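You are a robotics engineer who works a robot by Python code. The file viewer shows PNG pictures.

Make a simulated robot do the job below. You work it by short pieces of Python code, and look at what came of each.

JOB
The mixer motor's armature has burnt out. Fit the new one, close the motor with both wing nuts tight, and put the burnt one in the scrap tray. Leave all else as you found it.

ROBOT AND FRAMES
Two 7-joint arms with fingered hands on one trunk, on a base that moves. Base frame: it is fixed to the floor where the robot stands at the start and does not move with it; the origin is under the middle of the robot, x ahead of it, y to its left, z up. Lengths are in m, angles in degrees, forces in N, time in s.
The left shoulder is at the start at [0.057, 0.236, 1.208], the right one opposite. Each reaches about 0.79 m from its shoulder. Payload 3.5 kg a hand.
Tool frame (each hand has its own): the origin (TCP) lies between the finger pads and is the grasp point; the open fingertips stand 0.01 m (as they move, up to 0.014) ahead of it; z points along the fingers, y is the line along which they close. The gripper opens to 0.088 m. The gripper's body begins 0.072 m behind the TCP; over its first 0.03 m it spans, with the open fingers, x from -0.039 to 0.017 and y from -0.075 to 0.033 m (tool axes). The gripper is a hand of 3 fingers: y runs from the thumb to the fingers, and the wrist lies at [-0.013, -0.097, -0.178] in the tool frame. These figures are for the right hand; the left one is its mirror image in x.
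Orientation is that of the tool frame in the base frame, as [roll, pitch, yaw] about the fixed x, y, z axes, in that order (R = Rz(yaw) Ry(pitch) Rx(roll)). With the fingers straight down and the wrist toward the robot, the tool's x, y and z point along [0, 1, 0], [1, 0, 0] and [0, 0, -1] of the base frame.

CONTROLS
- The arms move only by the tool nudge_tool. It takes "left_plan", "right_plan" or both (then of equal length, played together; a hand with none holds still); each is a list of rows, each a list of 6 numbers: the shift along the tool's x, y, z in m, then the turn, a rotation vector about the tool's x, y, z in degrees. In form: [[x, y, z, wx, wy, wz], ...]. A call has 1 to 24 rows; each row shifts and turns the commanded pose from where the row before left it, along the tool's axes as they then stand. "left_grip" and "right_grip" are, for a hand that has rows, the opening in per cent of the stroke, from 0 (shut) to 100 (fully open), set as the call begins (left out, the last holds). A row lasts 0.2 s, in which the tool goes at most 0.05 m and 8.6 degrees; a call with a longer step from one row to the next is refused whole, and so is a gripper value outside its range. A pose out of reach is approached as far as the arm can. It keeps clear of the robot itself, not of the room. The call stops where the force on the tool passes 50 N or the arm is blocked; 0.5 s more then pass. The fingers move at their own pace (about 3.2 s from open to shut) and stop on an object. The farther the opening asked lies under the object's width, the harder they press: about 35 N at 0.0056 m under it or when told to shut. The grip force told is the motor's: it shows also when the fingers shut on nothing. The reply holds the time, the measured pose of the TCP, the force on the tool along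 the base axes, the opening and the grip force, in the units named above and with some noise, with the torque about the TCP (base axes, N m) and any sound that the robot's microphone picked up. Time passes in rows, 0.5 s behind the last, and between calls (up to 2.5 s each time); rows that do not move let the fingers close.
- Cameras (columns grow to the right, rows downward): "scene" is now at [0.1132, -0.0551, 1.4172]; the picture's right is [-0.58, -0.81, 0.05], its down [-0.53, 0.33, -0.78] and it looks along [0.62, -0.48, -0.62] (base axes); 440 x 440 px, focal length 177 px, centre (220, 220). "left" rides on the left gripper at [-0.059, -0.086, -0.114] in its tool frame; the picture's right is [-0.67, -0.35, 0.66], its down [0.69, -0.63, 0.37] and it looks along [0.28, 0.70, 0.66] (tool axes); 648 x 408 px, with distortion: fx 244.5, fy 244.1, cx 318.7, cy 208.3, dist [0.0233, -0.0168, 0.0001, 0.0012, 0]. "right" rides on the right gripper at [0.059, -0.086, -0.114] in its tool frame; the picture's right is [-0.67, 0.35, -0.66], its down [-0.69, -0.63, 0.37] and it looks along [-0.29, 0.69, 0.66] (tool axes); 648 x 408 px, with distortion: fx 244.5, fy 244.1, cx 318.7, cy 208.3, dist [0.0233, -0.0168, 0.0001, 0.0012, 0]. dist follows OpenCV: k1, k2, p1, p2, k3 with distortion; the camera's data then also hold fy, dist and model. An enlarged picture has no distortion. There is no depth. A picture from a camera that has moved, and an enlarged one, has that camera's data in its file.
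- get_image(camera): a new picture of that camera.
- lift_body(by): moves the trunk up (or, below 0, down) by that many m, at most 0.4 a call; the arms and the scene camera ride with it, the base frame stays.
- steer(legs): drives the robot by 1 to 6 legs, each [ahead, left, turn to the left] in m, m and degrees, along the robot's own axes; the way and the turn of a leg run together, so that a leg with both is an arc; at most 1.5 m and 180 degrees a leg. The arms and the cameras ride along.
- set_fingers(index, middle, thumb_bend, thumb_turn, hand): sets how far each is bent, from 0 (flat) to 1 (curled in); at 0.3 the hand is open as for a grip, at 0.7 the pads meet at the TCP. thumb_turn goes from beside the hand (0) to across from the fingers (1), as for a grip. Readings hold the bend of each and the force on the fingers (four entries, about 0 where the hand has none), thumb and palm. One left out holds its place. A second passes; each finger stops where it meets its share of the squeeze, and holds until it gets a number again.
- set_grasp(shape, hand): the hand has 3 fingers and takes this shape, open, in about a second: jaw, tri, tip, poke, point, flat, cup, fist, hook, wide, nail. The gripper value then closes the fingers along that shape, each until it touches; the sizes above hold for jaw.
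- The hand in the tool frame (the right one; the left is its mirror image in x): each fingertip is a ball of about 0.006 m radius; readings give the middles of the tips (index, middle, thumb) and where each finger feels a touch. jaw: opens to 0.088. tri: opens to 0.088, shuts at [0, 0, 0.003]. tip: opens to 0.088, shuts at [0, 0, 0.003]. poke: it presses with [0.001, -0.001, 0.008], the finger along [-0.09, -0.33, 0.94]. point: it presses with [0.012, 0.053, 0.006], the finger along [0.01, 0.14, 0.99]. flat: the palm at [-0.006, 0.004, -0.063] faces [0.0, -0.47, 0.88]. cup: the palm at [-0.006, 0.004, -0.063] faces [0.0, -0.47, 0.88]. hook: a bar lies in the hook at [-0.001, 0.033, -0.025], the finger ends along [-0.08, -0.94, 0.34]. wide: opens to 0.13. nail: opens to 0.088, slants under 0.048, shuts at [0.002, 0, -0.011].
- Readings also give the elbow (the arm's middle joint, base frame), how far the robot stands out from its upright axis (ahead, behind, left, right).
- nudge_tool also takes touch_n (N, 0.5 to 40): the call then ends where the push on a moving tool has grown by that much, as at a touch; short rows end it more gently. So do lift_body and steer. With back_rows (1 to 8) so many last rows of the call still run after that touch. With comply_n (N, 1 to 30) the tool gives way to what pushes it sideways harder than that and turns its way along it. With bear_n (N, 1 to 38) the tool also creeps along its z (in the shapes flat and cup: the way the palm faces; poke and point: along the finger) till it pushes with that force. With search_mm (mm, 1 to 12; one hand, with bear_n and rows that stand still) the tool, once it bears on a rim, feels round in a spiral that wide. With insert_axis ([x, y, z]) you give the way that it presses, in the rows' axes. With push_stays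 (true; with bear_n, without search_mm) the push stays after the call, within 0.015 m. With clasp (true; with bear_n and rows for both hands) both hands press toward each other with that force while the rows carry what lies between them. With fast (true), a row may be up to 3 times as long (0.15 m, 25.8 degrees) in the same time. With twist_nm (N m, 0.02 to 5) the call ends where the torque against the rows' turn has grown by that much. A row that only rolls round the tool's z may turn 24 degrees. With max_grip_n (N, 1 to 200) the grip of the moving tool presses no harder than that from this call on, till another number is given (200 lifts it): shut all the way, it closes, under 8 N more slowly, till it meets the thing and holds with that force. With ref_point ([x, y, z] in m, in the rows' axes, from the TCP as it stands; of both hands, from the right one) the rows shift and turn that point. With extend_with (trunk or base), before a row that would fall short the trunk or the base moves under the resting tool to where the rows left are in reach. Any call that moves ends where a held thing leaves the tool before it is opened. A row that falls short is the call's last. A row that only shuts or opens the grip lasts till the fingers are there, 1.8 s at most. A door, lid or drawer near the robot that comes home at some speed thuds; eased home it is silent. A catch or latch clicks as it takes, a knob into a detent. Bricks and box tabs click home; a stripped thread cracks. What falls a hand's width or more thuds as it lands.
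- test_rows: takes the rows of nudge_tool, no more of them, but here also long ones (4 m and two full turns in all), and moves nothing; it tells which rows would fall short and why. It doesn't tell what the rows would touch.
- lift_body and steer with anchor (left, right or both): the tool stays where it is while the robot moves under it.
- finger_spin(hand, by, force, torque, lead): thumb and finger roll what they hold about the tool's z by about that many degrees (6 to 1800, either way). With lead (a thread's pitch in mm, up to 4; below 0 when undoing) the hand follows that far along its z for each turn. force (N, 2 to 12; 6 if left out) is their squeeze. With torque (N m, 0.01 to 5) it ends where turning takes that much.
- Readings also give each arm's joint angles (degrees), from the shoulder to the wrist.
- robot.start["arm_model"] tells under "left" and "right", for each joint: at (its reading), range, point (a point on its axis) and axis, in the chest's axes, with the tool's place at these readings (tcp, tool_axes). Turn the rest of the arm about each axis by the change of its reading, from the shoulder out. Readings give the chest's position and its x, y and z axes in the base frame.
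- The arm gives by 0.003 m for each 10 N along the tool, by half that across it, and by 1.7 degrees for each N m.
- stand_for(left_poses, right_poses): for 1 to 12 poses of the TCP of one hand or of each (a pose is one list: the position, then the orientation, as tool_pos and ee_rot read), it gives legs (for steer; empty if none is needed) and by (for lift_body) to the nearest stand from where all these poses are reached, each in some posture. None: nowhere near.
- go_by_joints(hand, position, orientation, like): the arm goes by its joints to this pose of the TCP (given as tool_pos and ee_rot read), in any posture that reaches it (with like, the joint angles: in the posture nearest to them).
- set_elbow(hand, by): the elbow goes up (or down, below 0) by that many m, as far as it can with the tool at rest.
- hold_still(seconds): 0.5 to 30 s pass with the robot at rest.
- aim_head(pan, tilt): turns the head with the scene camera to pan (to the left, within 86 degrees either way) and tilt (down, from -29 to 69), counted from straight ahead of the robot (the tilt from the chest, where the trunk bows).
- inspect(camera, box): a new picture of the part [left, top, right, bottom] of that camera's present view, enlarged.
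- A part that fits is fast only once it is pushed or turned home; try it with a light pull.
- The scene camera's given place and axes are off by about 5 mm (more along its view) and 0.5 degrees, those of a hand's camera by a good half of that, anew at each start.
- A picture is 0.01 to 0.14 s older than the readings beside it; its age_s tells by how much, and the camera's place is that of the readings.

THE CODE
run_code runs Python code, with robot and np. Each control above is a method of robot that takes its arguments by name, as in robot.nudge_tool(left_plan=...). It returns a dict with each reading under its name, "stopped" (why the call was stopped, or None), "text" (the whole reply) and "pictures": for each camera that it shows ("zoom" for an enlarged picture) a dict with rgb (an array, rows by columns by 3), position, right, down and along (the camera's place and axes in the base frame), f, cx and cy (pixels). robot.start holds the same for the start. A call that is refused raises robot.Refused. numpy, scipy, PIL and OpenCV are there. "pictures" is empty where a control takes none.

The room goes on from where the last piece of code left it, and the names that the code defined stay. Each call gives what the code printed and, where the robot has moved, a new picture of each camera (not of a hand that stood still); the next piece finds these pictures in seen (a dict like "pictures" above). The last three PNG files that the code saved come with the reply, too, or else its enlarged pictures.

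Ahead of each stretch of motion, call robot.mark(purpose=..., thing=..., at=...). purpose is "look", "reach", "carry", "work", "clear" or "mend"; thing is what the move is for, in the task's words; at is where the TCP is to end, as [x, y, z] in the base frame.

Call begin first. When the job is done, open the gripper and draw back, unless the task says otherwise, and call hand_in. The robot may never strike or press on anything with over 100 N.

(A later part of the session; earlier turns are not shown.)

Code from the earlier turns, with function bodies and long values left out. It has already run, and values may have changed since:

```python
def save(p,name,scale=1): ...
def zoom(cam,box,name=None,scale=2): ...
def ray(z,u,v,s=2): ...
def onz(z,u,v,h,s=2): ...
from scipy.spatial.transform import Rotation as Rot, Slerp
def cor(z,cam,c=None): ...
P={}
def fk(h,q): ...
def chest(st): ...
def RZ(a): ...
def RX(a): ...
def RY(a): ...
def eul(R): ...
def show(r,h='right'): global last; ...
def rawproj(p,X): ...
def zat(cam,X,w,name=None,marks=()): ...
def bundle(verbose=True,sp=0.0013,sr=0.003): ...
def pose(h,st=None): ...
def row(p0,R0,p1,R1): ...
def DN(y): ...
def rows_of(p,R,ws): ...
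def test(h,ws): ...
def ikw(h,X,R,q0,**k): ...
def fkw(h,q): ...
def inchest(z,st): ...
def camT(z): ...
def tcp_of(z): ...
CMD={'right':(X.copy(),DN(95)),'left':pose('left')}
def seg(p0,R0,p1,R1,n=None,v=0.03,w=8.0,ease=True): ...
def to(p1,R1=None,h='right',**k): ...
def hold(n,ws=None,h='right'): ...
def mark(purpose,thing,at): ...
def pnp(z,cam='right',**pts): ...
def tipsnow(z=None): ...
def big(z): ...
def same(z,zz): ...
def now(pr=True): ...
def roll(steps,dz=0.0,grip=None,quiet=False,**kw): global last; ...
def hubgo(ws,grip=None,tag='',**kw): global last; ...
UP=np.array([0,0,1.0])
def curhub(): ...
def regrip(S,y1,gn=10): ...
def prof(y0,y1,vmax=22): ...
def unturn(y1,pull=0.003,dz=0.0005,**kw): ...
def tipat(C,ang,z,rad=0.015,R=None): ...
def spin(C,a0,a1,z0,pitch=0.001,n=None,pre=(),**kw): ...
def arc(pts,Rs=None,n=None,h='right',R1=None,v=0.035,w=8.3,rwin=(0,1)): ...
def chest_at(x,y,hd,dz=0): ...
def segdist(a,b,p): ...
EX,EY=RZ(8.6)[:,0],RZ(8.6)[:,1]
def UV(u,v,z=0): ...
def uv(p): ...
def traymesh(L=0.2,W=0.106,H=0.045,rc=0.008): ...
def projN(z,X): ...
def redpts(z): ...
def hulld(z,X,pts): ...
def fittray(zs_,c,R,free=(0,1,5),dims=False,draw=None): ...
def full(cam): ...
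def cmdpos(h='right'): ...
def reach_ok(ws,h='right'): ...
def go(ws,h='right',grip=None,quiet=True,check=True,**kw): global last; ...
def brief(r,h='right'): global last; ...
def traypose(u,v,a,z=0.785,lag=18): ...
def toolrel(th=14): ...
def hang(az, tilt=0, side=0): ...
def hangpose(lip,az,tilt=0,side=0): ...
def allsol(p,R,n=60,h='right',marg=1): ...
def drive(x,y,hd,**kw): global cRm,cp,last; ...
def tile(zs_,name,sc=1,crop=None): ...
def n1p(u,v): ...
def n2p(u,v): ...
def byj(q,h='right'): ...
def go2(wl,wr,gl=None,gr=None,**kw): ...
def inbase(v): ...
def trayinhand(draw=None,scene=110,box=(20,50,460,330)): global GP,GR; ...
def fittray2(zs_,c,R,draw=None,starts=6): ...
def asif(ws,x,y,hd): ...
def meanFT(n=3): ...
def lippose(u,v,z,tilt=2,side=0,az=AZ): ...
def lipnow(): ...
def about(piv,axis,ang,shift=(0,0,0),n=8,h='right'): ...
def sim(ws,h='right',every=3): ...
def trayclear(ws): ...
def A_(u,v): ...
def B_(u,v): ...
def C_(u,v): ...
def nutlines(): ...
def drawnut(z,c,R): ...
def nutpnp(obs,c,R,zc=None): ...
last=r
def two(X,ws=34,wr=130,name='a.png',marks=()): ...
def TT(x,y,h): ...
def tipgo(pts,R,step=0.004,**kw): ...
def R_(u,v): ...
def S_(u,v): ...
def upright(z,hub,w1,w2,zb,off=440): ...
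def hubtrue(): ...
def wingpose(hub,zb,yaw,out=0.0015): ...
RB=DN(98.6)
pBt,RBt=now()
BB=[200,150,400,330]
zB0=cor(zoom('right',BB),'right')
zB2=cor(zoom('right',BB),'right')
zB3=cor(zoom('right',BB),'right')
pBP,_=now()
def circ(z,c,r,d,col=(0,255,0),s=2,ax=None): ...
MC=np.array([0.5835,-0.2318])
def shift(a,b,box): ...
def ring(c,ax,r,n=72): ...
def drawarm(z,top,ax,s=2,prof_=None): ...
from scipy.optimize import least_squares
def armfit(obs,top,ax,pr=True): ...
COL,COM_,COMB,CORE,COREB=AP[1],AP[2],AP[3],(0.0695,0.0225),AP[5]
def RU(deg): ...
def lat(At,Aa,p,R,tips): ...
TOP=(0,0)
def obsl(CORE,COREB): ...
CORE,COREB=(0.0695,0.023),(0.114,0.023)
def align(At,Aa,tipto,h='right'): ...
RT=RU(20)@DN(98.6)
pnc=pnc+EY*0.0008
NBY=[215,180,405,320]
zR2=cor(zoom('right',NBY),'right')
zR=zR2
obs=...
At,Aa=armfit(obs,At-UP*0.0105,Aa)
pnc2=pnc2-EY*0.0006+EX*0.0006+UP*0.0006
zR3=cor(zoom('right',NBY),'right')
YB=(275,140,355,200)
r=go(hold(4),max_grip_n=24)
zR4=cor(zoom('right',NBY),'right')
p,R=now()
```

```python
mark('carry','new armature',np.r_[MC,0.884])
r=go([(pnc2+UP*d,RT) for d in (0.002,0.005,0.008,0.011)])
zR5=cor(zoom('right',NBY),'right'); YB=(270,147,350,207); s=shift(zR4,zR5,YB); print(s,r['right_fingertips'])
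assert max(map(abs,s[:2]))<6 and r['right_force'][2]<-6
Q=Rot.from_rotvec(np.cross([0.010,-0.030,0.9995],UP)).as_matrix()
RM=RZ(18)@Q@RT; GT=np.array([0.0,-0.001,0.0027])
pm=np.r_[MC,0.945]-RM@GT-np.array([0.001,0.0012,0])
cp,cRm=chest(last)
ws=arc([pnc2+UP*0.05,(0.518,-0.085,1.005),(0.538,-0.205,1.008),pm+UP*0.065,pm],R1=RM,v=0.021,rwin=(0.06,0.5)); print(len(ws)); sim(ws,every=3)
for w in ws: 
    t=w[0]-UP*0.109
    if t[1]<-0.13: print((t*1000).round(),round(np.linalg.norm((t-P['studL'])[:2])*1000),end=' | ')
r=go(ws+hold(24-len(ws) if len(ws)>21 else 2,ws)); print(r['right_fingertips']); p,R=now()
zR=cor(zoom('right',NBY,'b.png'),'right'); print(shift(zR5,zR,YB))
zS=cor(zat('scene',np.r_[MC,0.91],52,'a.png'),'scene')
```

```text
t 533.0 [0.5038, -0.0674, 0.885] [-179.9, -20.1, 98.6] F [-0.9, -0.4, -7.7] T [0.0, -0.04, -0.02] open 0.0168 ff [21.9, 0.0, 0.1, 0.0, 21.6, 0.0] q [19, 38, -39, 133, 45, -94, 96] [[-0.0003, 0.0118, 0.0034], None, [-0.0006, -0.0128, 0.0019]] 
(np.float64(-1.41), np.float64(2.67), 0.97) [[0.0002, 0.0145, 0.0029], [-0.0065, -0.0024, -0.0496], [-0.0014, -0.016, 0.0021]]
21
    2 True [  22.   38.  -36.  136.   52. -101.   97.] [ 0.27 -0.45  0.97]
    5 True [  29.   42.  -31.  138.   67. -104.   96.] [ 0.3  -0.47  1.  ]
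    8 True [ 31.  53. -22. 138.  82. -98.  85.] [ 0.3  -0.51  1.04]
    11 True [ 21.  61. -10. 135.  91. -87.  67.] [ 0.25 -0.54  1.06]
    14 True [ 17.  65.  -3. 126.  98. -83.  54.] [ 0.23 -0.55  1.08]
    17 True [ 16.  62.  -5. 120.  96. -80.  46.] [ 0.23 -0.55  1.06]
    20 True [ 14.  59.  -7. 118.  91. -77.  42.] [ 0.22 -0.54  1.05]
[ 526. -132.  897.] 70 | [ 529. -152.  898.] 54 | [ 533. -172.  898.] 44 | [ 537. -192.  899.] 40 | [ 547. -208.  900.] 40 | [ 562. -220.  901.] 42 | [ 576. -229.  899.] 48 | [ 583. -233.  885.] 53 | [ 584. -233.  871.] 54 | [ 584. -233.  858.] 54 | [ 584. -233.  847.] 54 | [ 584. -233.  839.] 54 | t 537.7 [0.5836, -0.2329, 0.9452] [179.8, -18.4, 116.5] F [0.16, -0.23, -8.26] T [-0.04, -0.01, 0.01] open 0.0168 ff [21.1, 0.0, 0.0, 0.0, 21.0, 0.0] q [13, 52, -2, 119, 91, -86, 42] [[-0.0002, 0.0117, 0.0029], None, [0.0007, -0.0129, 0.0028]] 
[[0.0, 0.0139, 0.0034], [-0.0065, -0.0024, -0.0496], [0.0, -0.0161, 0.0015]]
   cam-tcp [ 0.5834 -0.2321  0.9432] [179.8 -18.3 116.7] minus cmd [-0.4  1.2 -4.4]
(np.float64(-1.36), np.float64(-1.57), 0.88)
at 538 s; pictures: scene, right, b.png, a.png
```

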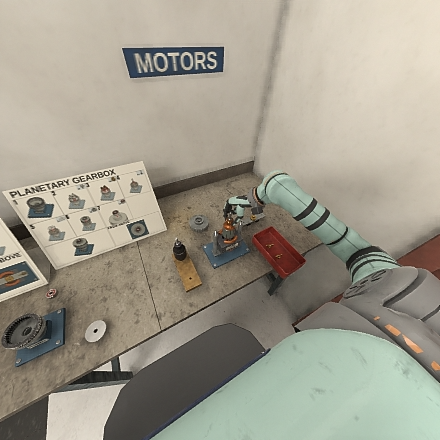

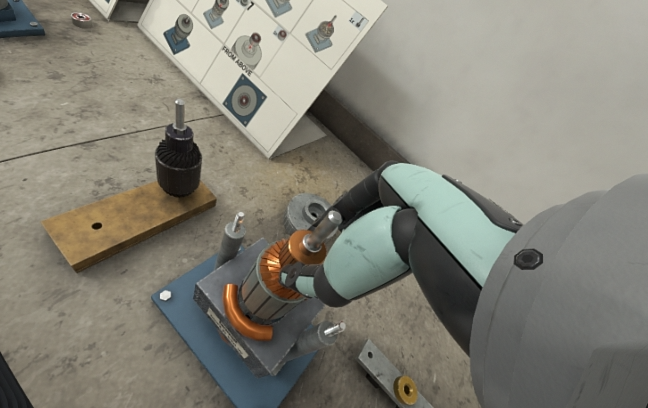

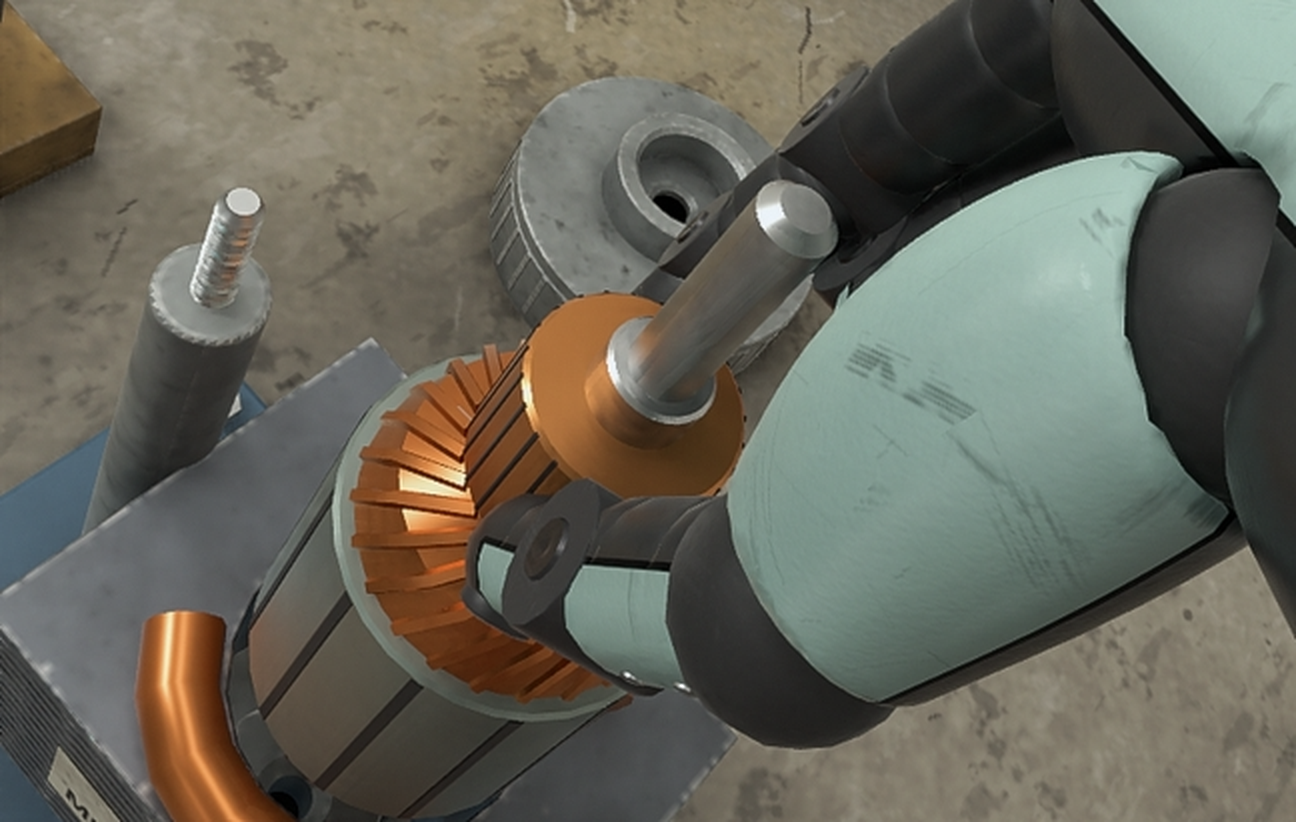

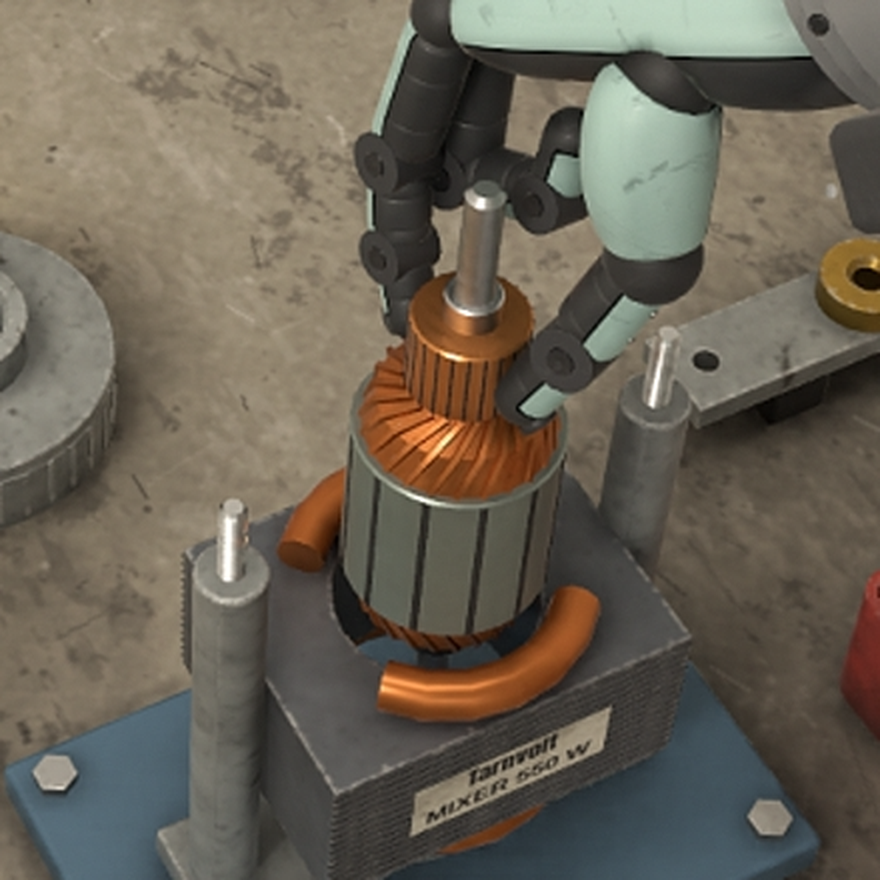

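```python
obs=[(zR,TOP,[(806,208)],2),(zR,TOP,[(806,208)],2),(zR,COL,[(647,316),(620,326),(607,355),(613,388),(636,413),(668,424),(700,416),(715,390)],2),
(zR,COM_,[(650,299),(605,293),(560,306),(532,336),(523,378),(533,424),(560,466),(710,494),(738,460),(742,400)],2),
(zR,CORE,[(455,359),(405,381),(360,425),(335,487),(333,545),(347,600),(380,655),(435,700),(500,722),(570,720),(620,700)],2),
(zR,COREB,[(248,650),(252,690),(268,733),(297,770),(328,795),(400,818),(440,818)],2),
(zS,TOP,[(485,190)],2),(zS,TOP,[(485,190)],2),(zS,COL,[(444,296),(452,313),(474,319),(497,311),(505,296)],2),
(zS,COM_,[(445,274),(418,290),(409,315),(420,344),(450,360),(490,360),(520,345),(534,318),(522,288)],2),
(zS,CORE,[(362,390),(350,420),(357,458),(385,488),(425,504),(475,507),(520,493),(552,466),(567,430)],2),
(zS,COREB,[(340,555),(348,587),(372,614),(415,632),(460,635),(500,622),(530,600),(545,575)],2)]
At,Aa=armfit(obs,np.r_[MC,0.987],UP*1.0); lat(At,Aa,p,R,last['right_fingertips'])
print('core bottom',((At-Aa*0.114)[:2]-MC)*1000,'tip',((At-Aa*0.153)[:2]-MC)*1000)
print((onz(zS,233,506,0.921)-P['studL'])*1000,(onz(zS,668,334,0.9207)-P['studR'])*1000,(onz(zR,243,202,0.921)-P['studL'])*1000)
print(onz(zR,287,798,0.79),onz(zR,287,798,0.78))
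```

```text
top [ 0.582  -0.2319  0.9892] axis [ 0.0041 -0.009   1.    ] tilt 0.6 rms 3.8
   lateral -0.2  across 15.1  down 49.2
   lateral -22.5  across -1.4  down 0.8
   lateral -0.7  across -14.9  down 47.5
core bottom [-1.9584  0.895 ] tip [-2.1172  1.2456]
[ 0.0438  0.1849 -0.1414] [-0.3258  0.2589 -0.0204] [-1.6655  1.0471 -0.1414]
[ 0.5809 -0.2303  0.79  ] [ 0.5839 -0.2294  0.78  ]
at 538 s; pictures: none, as the robot has not moved
```

```python
p0,R0=CMD['right']; Q=Rot.from_rotvec(np.cross(Aa,UP)*0.7).as_matrix(); R1=Q@R0
d=np.array([0.0008,0.0002,0]); ptop0=p[2]
r=go([(p0+d*0.6-UP*0.003,R1)]+[(p0+d-UP*s,R1) for s in (0.007,0.011,0.014,0.017,0.02,0.024,0.028,0.032,0.036,0.039,0.041,0.041,0.041)],touch_n=4)
p,R=now(); print('top z',At[2]+p[2]-ptop0)
zR6=cor(zoom('right',NBY),'right'); print(shift(zR,zR6,YB))
zS=cor(zat('scene',np.r_[MC,0.89],44),'scene'); tile([drawarm(zS,np.r_[MC,At[2]+p[2]-ptop0],UP,s=1),zR6],'a.png',1.3)
```

```text
t 540.7 [0.5846, -0.2348, 0.9056] [179.6, -17.8, 116.7] F [-0.17, 0.4, -7.76] T [0.02, -0.04, 0.01] open 0.0167 ff [21.3, 0.0, 0.1, 0.1, 21.2, 0.1] q [10, 48, -4, 116, 85, -82, 36] [[-0.0004, 0.0124, 0.0028], None, [-0.0002, -0.013, 0.0024]] 
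   cam-tcp [ 0.5844 -0.2337  0.9048] [179.6 -18.  116.6] minus cmd [-0.1 -0.6 -1.8]
top z 0.9507966526380283
(np.float64(1.69), np.float64(1.13), 0.97)
at 541 s; pictures: scene, right, a.png
```

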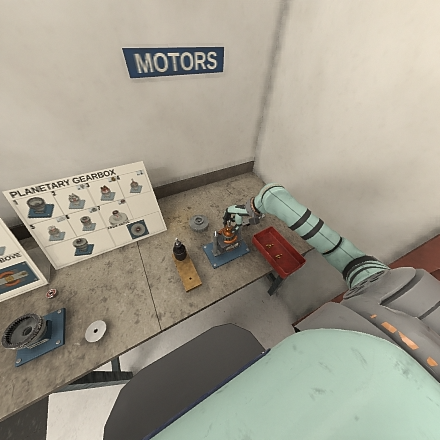

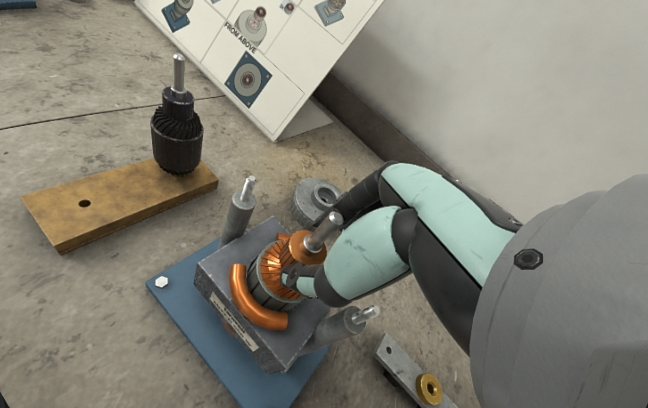

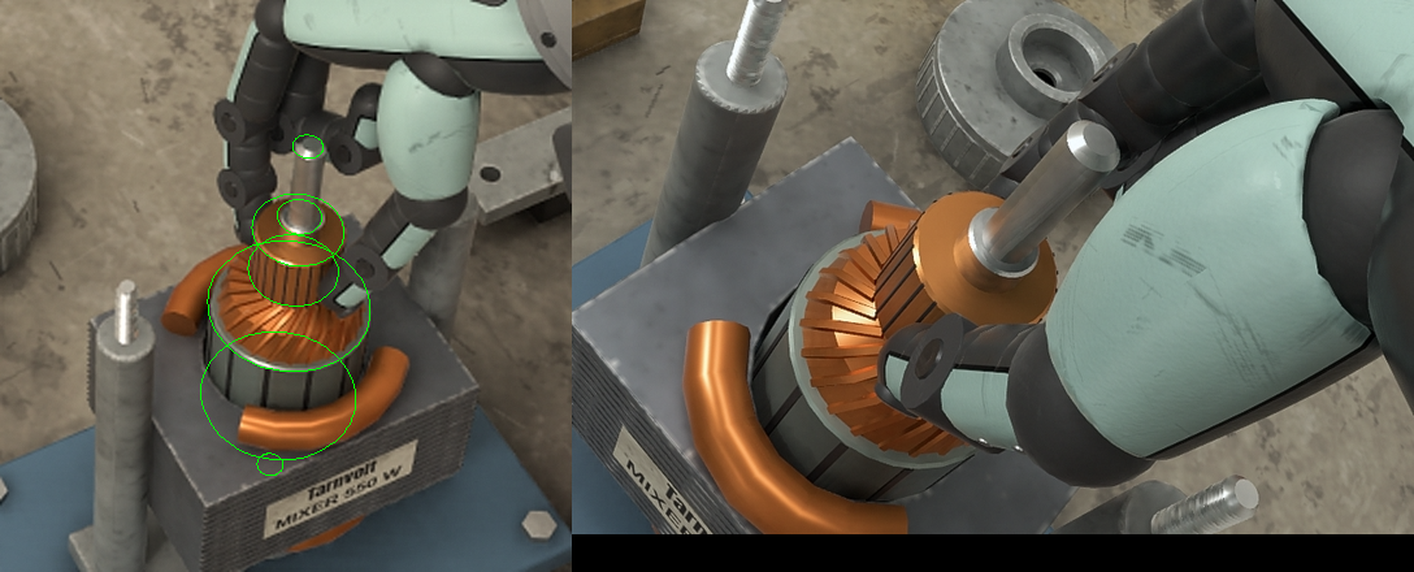

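```python
p0,R0=CMD['right']; d=np.array([0,0.0007,0])
r=go([(p0+d-UP*s,R0) for s in np.arange(0.002,0.031,0.002)],touch_n=8)
p,R=now(); print('top z',At[2]+p[2]-ptop0)
zR7=cor(zoom('right',NBY),'right'); print(shift(zR6,zR7,YB))
zS=cor(zat('scene',np.r_[MC,0.89],40),'scene'); drawarm(zS,P['shaft'],UP).save('a.png'); save(zR7,'b.png',1)
```

```text
t 544.0 [0.5842, -0.2321, 0.8835] [179.6, -17.8, 116.7] F [-0.9, 0.4, -5.2] T [-0.02, -0.02, 0.01] open 0.0164 ff [21.6, 0.0, 0.0, 0.0, 22.5, 0.0] q [9, 46, -5, 113, 83, -79, 33] [[0.0, 0.0124, 0.0029], None, [0.0012, -0.0125, 0.003]] ["stopped in row 14 (right hand): the force on the tool changed by as much as was asked; the commanded pose now lies on the row's line, as far along as the tool got"]
   cam-tcp [ 0.5848 -0.2336  0.8837] [179.6 -17.9 116.7] minus cmd [ 0.6 -1.5  0.2]
top z 0.9296937404609202
(np.float64(-2.08), np.float64(-0.79), 0.95)
at 544 s; pictures: scene, right, a.png, b.png
```

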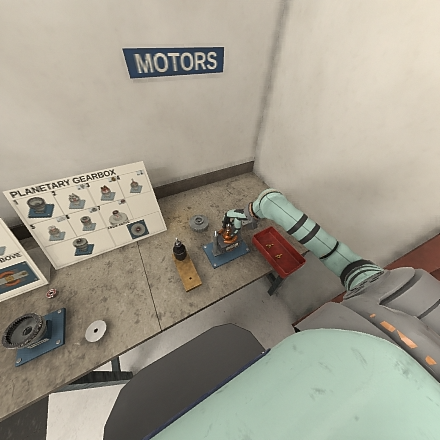

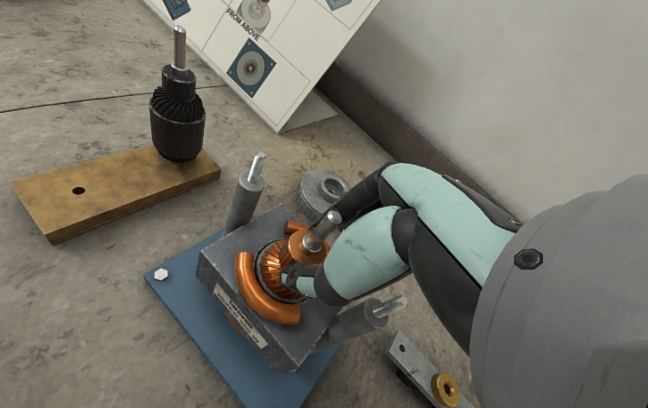

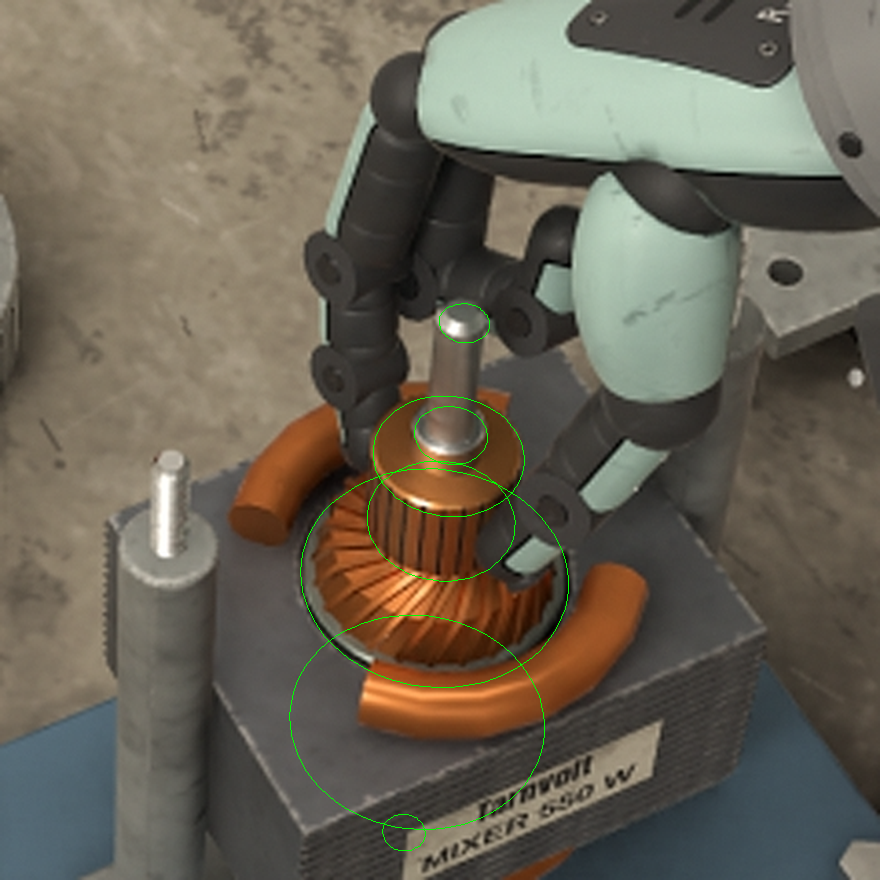

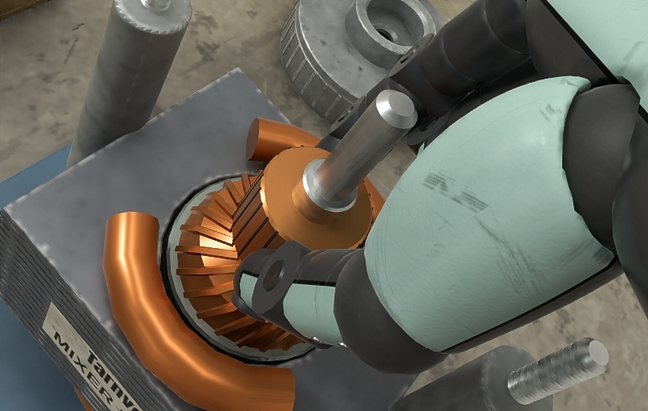

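```python
p0,R0=CMD['right']; p1=p0-UP*0.0012
mark('clear','new armature',p0+UP*0.06)
r=go([(p1,R0)]*5+[(p0+UP*0.006,R0),(p0+UP*0.022,R0),(p0+UP*0.05,R0)],grip=45)
zS0=cor(zat('scene',np.r_[MC,0.89],40),'scene')
mark('reach','motor bridge',pBP)
ws=arc([p0+UP*0.10,(0.66,-0.36,0.96),pBP+UP*0.05],R1=RB,v=0.035,rwin=(0.1,0.9))
r=go(ws)
r=robot.set_grasp(shape='jaw',hand='right'); brief(r); now()
zR=cor(zat('right',pBP,240,'b.png'),'right')
zS=cor(zat('scene',np.r_[MC,0.89]+[0.01,-0.04,-0.01],60,'a.png',marks=['shaft','studL','studR']),'scene')
```

```text
t 546.0 [0.586, -0.2337, 0.9328] [179.6, -17.7, 116.7] F [0.3, 0.4, 0.3] T [-0.03, 0.01, 0.0] open 0.0397 ff [0.1, 0.0, 0.0, 0.0, 0.0, 0.0] q [12, 52, -4, 117, 89, -83, 40]  
t 548.8 [0.6895, -0.403, 0.8339] [-179.8, -0.2, 98.7] F [0.5, 0.5, 0.0] T [-0.04, 0.02, 0.06] open 0.0397 ff [0.0, 0.1, 0.0, 0.0, 0.0, 0.0] q [16, 48, -2, 86, 65, -70, 22]  
t 549.7 [0.6892, -0.4029, 0.8343] [-179.8, -0.1, 98.7] F [-0.8, 0.2, 0.2] T [0.01, 0.01, -0.01] open 0.0804 ff [0.0, 0.0, 0.0, 0.0, 0.0, 0.0] q [16, 48, -2, 86, 65, -70, 22]  
   cam-tcp [ 0.689  -0.4035  0.834 ] [-179.8   -0.1   98.6] minus cmd [-0.1 -1.5 -1.5]
a.png shaft 324 404
a.png studL 129 497
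a.png studR 505 347
at 550 s; pictures: scene, right, b.png, a.png
```

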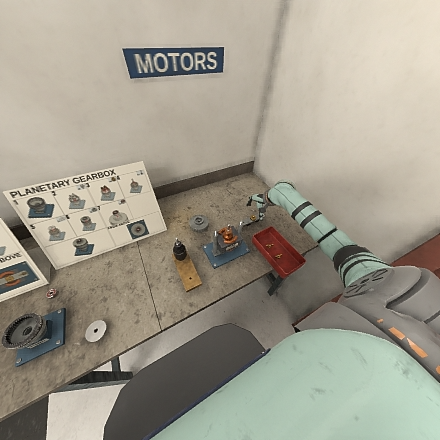

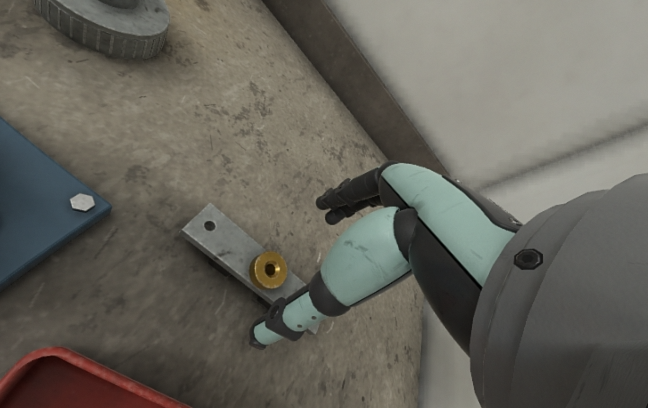

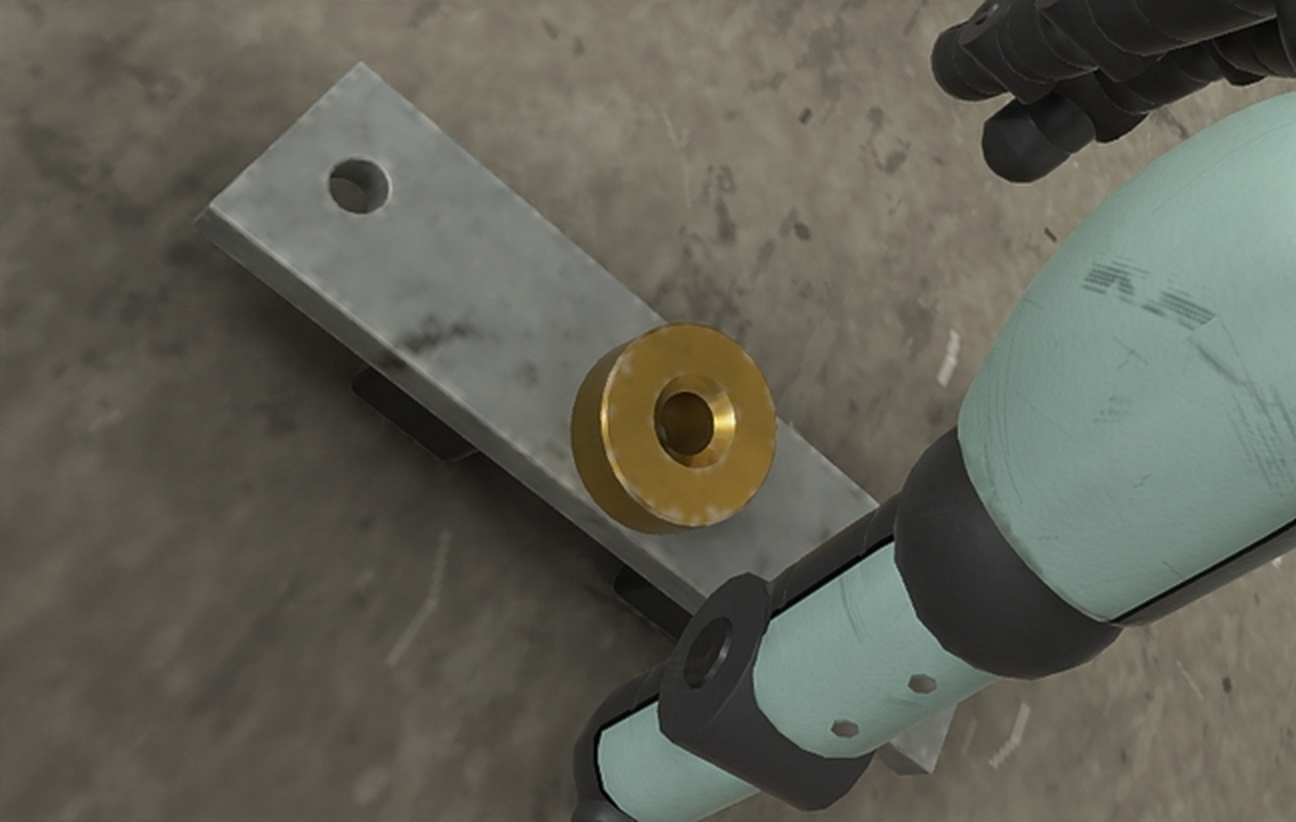

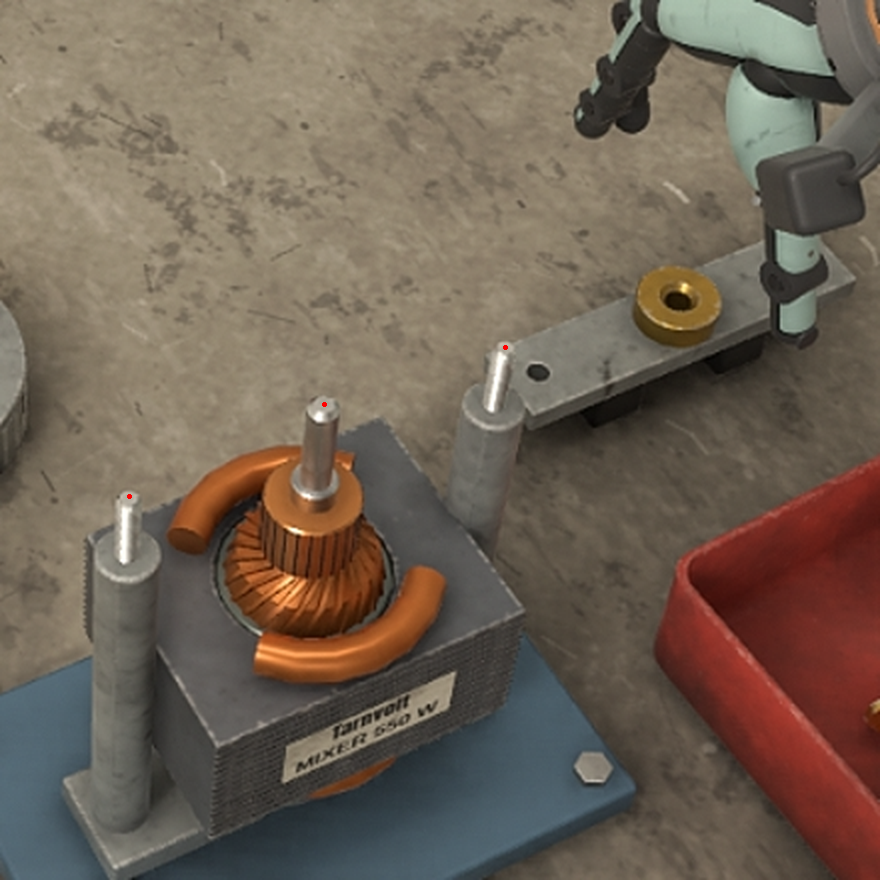

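```python
zt=0.7862
cFL,cBL,cFR,hL,bu=onz(zR,208,208,zt),onz(zR,360,62,zt),onz(zR,932,771,zt),onz(zR,360,185,zt),onz(zR,692,423,zt+0.008)
yawB=np.degrees(np.arctan2(*(cFL-cFR)[1::-1])); print(cFL,cBL,cFR,np.linalg.norm(cFL-cFR),np.linalg.norm(cFL-cBL),yawB,hL,bu,np.linalg.norm((hL-bu)[:2]))
print(onz(zS,678,294,zt+0.008),onz(zS,538,372,zt))
cB=np.r_[bu[:2],zt]
RB2=DN(yawB); offB=RB.T@(pBt-np.r_[MC,0.906])
tgt=cB+RB2@offB; print(tgt)
pc=tgt-np.array([0.0002,-0.0005,-0.0012])
r=go(to(pc,RB2,n=10)+[(pc,RB2)],grip=42); p,R=now(); print((p-tgt)*1000)
zB4=cor(zoom('right',BB),'right'); tile([zB0,zB4],'a.png'); BS=(305,190,378,262); print(shift(zB3,zB4,BS))
```

```text
[ 0.664  -0.3444  0.7862] [ 0.6914 -0.34    0.7862] [ 0.6843 -0.4689  0.7862] 0.1260971620328008 0.02773528673567265 99.25482390342582 [ 0.6799 -0.3528  0.7862] [ 0.688  -0.4048  0.7942] 0.05259369427264954
[ 0.6895 -0.4046  0.7942] [ 0.6794 -0.3523  0.7862]
[ 0.6878 -0.4038  0.7854]
t 552.2 [0.6873, -0.4051, 0.786] [-179.6, -0.1, 99.2] F [-0.3, 0.3, 0.1] T [-0.01, 0.04, 0.0] open 0.0351 ff [0.0, 0.0, 0.1, 0.0, 0.1, 0.1] q [16, 44, -4, 79, 62, -62, 15]  
   cam-tcp [ 0.6886 -0.4043  0.7849] [-179.6   -0.1   99.1] minus cmd [ 1.1 -1.  -1.7]
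[ 0.8671 -0.5163 -0.5483]
(np.float64(-2.94), np.float64(-5.21), 0.96)
at 552 s; pictures: scene, right, a.png
```

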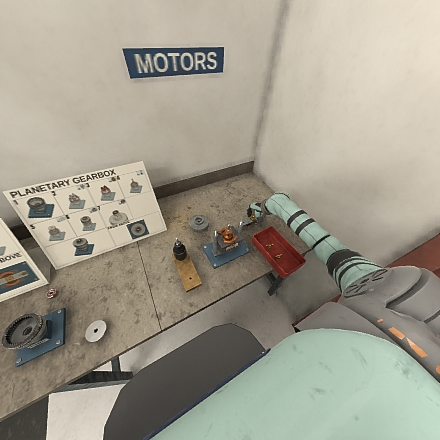

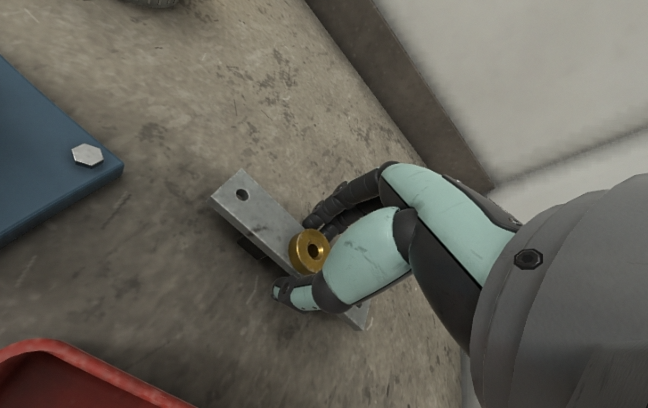

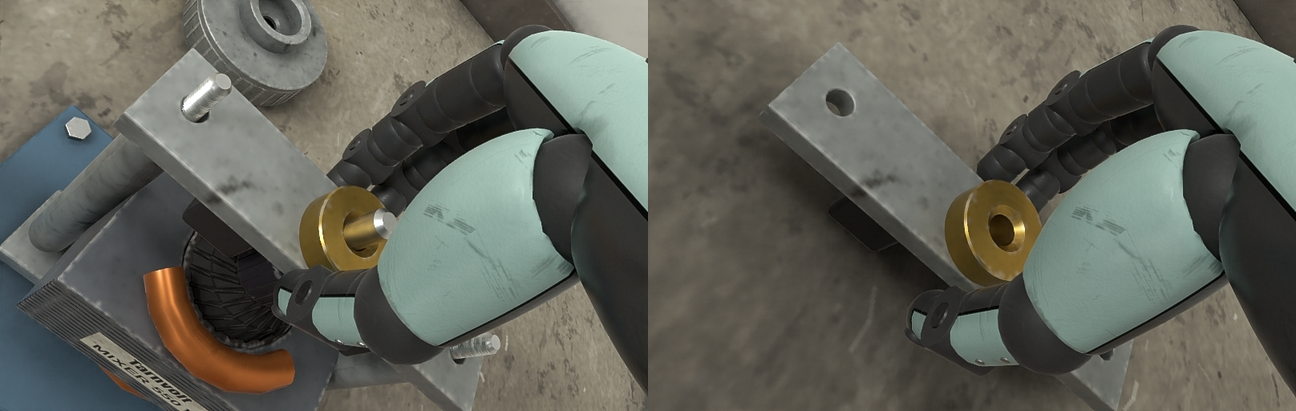

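```python
pc=pc+EY*0.0008
r=go([(pc,RB2)]*7,grip=0,max_grip_n=20); print(r['right_fingertips'])
assert min(r['right_finger forces'][i] for i in (0,1,4))>3
mark('carry','motor bridge',pBt)
r=go([(pc+UP*d,RB2) for d in (0.003,0.009,0.018)])
zB5=cor(zoom('right',BB),'right'); BL=(135,75,225,160); print(shift(zB2,zB5,BS),shift(zB2,zB5,BL))
assert max(map(abs,shift(zB2,zB5,BL)[:2]))<14
pbc=pBt+np.array([-0.0008,-0.0008,0.0012])
ws=arc([pc+UP*0.10,UV(0.60,-0.44,0.965),pbc+UP*0.078,pbc+UP*0.05,pbc+UP*0.034],R1=RB,v=0.026); print(len(ws))
r=go(ws+hold(1,ws)); p,R=now()
zB6=cor(zoom('right',BB,'b.png'),'right'); print(shift(zB2,zB6,BS),shift(zB2,zB6,BL))
zS=cor(zat('scene',np.r_[MC,0.92],44,'a.png'),'scene')
```

```text
t 554.6 [0.6887, -0.4038, 0.7848] [-179.6, -0.1, 99.2] F [-0.19, 0.06, -0.33] T [-0.02, -0.02, 0.02] open 0.0202 ff [13.1, 6.1, 0.0, 0.0, 19.4, 0.1] q [16, 44, -4, 78, 62, -62, 15] [[0.006, 0.0132, 0.0038], [-0.0085, 0.0134, 0.0034], [-0.0002, -0.0149, 0.0016]] 
[[0.0069, 0.0149, 0.0028], [-0.0088, 0.0174, 0.0034], [0.0001, -0.0188, 0.0014]]
t 555.7 [0.688, -0.4039, 0.8041] [-179.6, 0.0, 99.2] F [1.0, -0.1, -1.2] T [-0.01, 0.0, -0.01] open 0.0202 ff [13.5, 5.2, 0.0, 0.0, 18.7, 0.0] q [16, 46, -3, 81, 63, -64, 18] [[0.0072, 0.013, 0.0035], [-0.009, 0.0129, 0.003], [0.0017, -0.0149, 0.0027]] 
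(np.float64(-5.67), np.float64(-7.51), 0.88) (np.float64(-9.26), np.float64(-6.97), 0.89)
18
t 559.6 [0.5831, -0.2308, 0.9397] [180.0, -0.2, 98.6] F [-0.1, 0.4, -1.5] T [-0.01, 0.01, 0.02] open 0.0192 ff [13.4, 5.9, 0.1, 0.1, 19.3, 0.0] q [19, 52, -16, 130, 67, -105, 78] [[0.002, 0.0133, 0.0036], [-0.0087, 0.0131, 0.0029], [0.0002, -0.0142, 0.0009]] 
   cam-tcp [ 0.5844 -0.231   0.938 ] [180.   -0.2  98.6] minus cmd [ 1.9  0.7 -2.5]
(np.float64(0.32), np.float64(-5.31), 0.94) (np.float64(-1.0), np.float64(-3.86), 0.86)
at 560 s; pictures: scene, right, b.png, a.png
```

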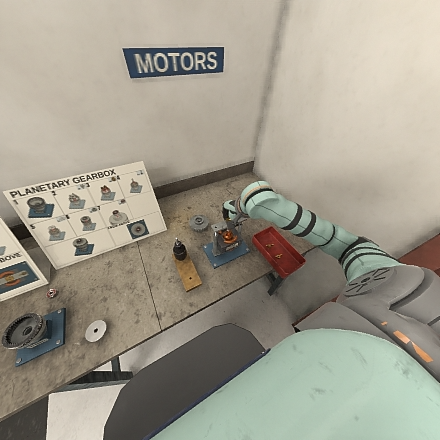

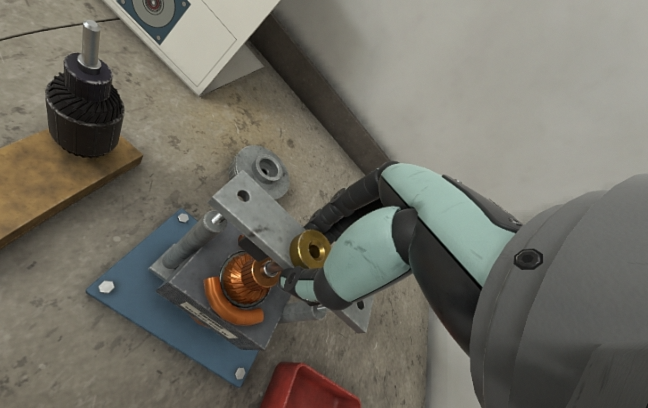

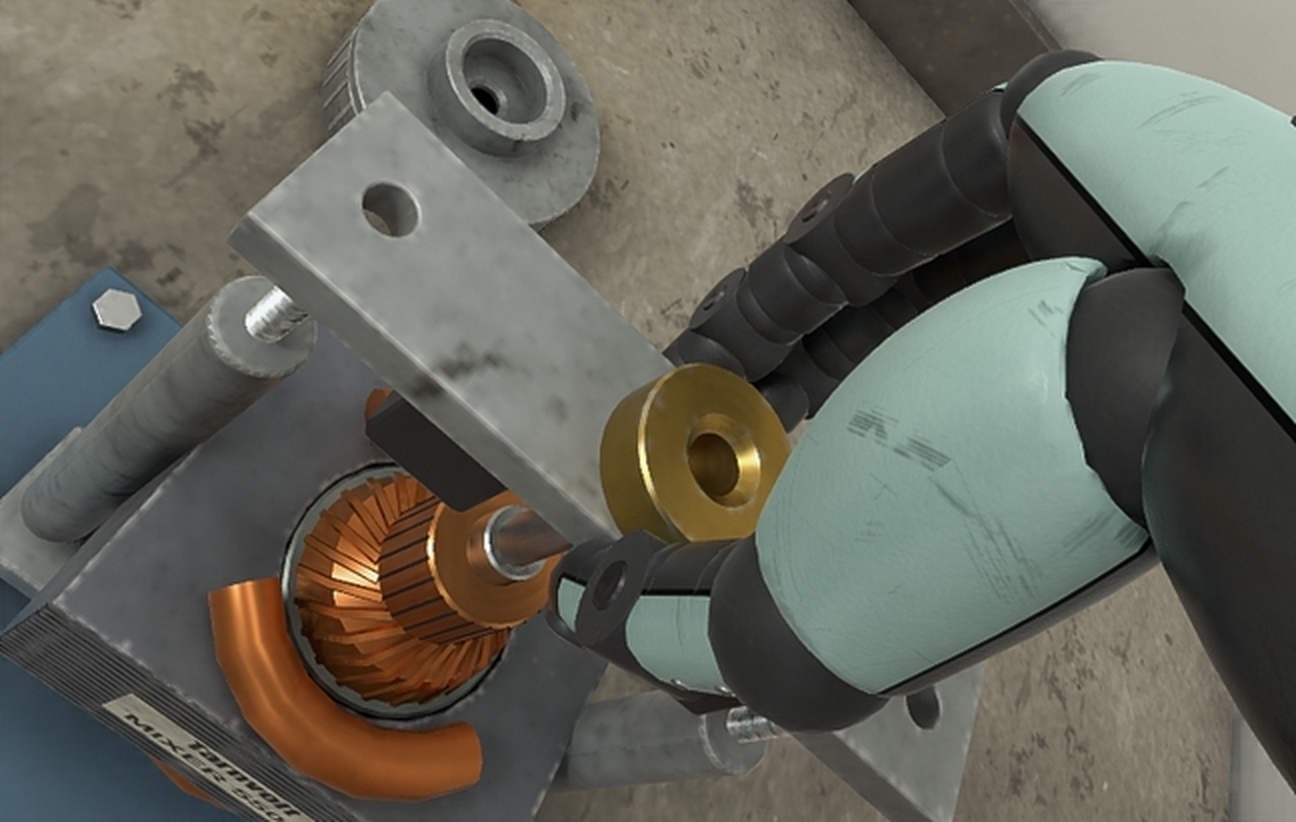

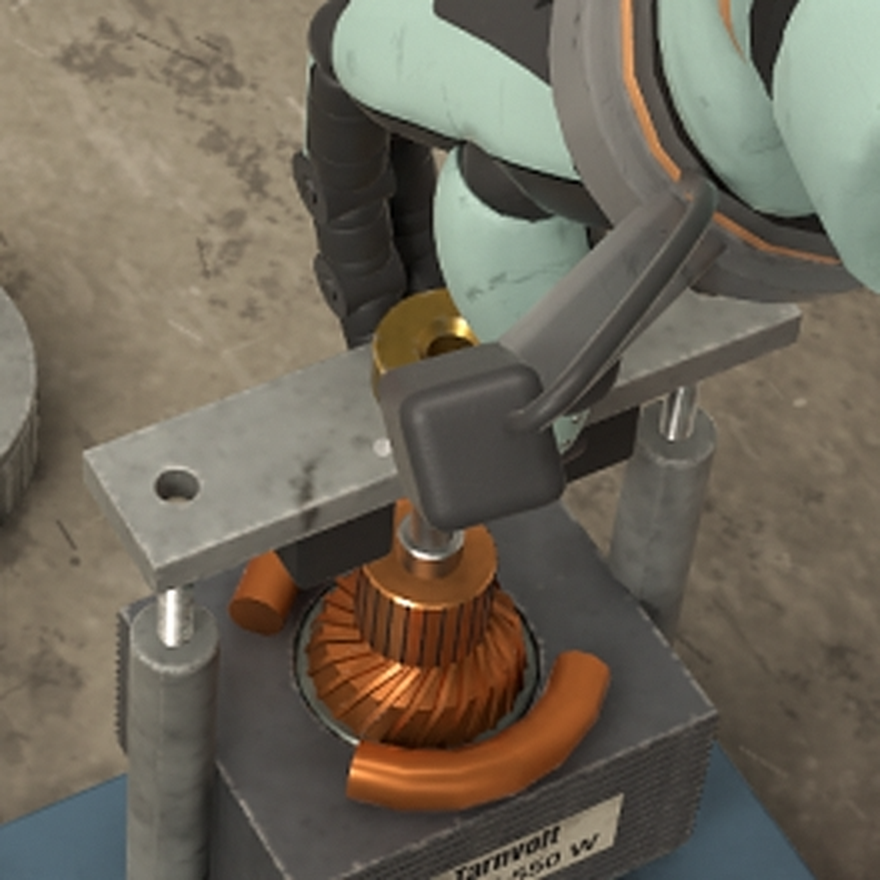

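```python
def fixcam(z,known,s=2):
    """shift the camera sideways so that known points fall where they are seen"""
    e=[]
    for X,(u,v) in known:
        p_,d_=ray(z,u,v,s); q=np.array(X)-p_; e.append(q-d_*(q@d_))
    o=dict(z); o['position']=z['position']+np.mean(e,0); print('   cam fix',(np.array(e)*1000).round(1).tolist()); return o
BM=dict(hL=(0,0.052,0),hR=(0,-0.052,0),cFL=(-0.01375,0.063,0),cBL=(0.01375,0.063,0),cFR=(-0.01375,-0.063,0),cBR=(0.01375,-0.063,0),bu=(0,0,0.008))
def brfit(obs,c):
    def un(x): return c+x[:3],RZ(8.6)@Rot.from_rotvec(x[3:]).as_matrix()
    def res(x):
        cc,RR=un(x); return np.concatenate([projN(z,[cc+RR@np.array(BM[k])])[0]*2-np.array(uv_) for z,k,uv_ in obs])
    s=least_squares(res,np.zeros(6),x_scale=[0.001]*3+[0.01]*3); cc,RR=un(s.x)
    print('centre',cc,'rot uvz',np.degrees(s.x[3:]).round(2),'rms',np.sqrt((s.fun**2).mean()).round(1))
    for k,X in (('hL',P['studL']),('hR',P['studR']),('bu',P['shaft'])):
        m=np.array(BM[k]); m[2]=-0.006; print('  ',k,((cc+RR@m-X)*1000).round(1))
    return cc,RR
postL=np.r_[P['studL'][:2],0.900]
zh=fixcam(zB6,[(P['boltBL'],(117,310)),(postL,(262,326)),(P['shaft']-UP*0.030,(517,543))])
zs2=fixcam(zS,[(P['stFR'],(718,712)),(postL,(175,637)),(P['shaft']-UP*0.030,(430,538))])
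cc,RR=brfit([(zh,'hL',(391,209)),(zh,'cFL',(248,214)),(zh,'cBL',(388,91)),(zh,'bu',(722,461)),(zh,'hR',(922,706)),(zs2,'hL',(177,485)),(zs2,'cFL',(155,571)),(zs2,'cBL',(83,452)),(zs2,'cFR',(801,313))],np.r_[MC,0.939])
```

```text
cam fix [[-0.7, 0.6, -0.2], [0.3, 0.0, 0.2], [-0.8, 0.2, -0.6]]
   cam fix [[0.3, 0.1, 0.1], [1.1, -0.4, 0.8], [0.3, -0.4, 0.4]]
centre [ 0.5832 -0.2316  0.9407] rot uvz [-0.46  1.07 -0.62] rms 1.8
   hL [ 0.3  0.2 13.1]
   hR [-0.9 -0.1 14.4]
   bu [-0.3  0.1  7.9]
at 560 s; pictures: none, as the robot has not moved
```

```python
p0,R0=CMD['right']; Q=RZ(8.6)@Rot.from_rotvec(np.radians([0.4,-0.7,0.55])).as_matrix()@RZ(-8.6); R1=Q@R0
zb0=p[2]; d=np.array([0.0002,0,0])
r=go([(p0+d-UP*s,R1) for s in [0.003,0.0055]+list(np.arange(0.007,0.018,0.0015))+list(np.arange(0.02,0.041,0.0025))],touch_n=5)
p,R=now(); print('plate top z',0.9407+p[2]-zb0)
zB7=cor(zoom('right',BB,'b.png'),'right'); print(shift(zB6,zB7,BS),shift(zB6,zB7,BL))
zS=cor(zat('scene',np.r_[MC,0.91],44,'a.png',marks=['cFL','cFR','cBL']),'scene')
```

```text
t 564.0 [0.5837, -0.2317, 0.9054] [179.3, -0.4, 99.0] F [1.1, -0.7, 1.5] T [-0.01, 0.0, -0.02] open 0.0193 ff [14.2, 6.3, 0.1, 0.0, 19.3, 0.0] q [15, 50, -18, 127, 59, -97, 72] [[0.0031, 0.0121, 0.004], [-0.009, 0.0128, 0.0026], [-0.0004, -0.0154, 0.0016]] ["stopped in row 19 (right hand): the force on the tool changed by as much as was asked; the commanded pose now lies on the row's line, as far along as the tool got"]
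   cam-tcp [ 0.5841 -0.2308  0.9037] [179.4  -0.3  99. ] minus cmd [ 0.4  0.9 -1.7]
plate top z 0.9064218904172049
(np.float64(0.17), np.float64(-0.45), 0.54) (np.float64(7.14), np.float64(10.9), 0.39)
a.png cFL 177 647
a.png cFR 790 393
a.png cBL 107 533
at 564 s; pictures: scene, right, b.png, a.png
```

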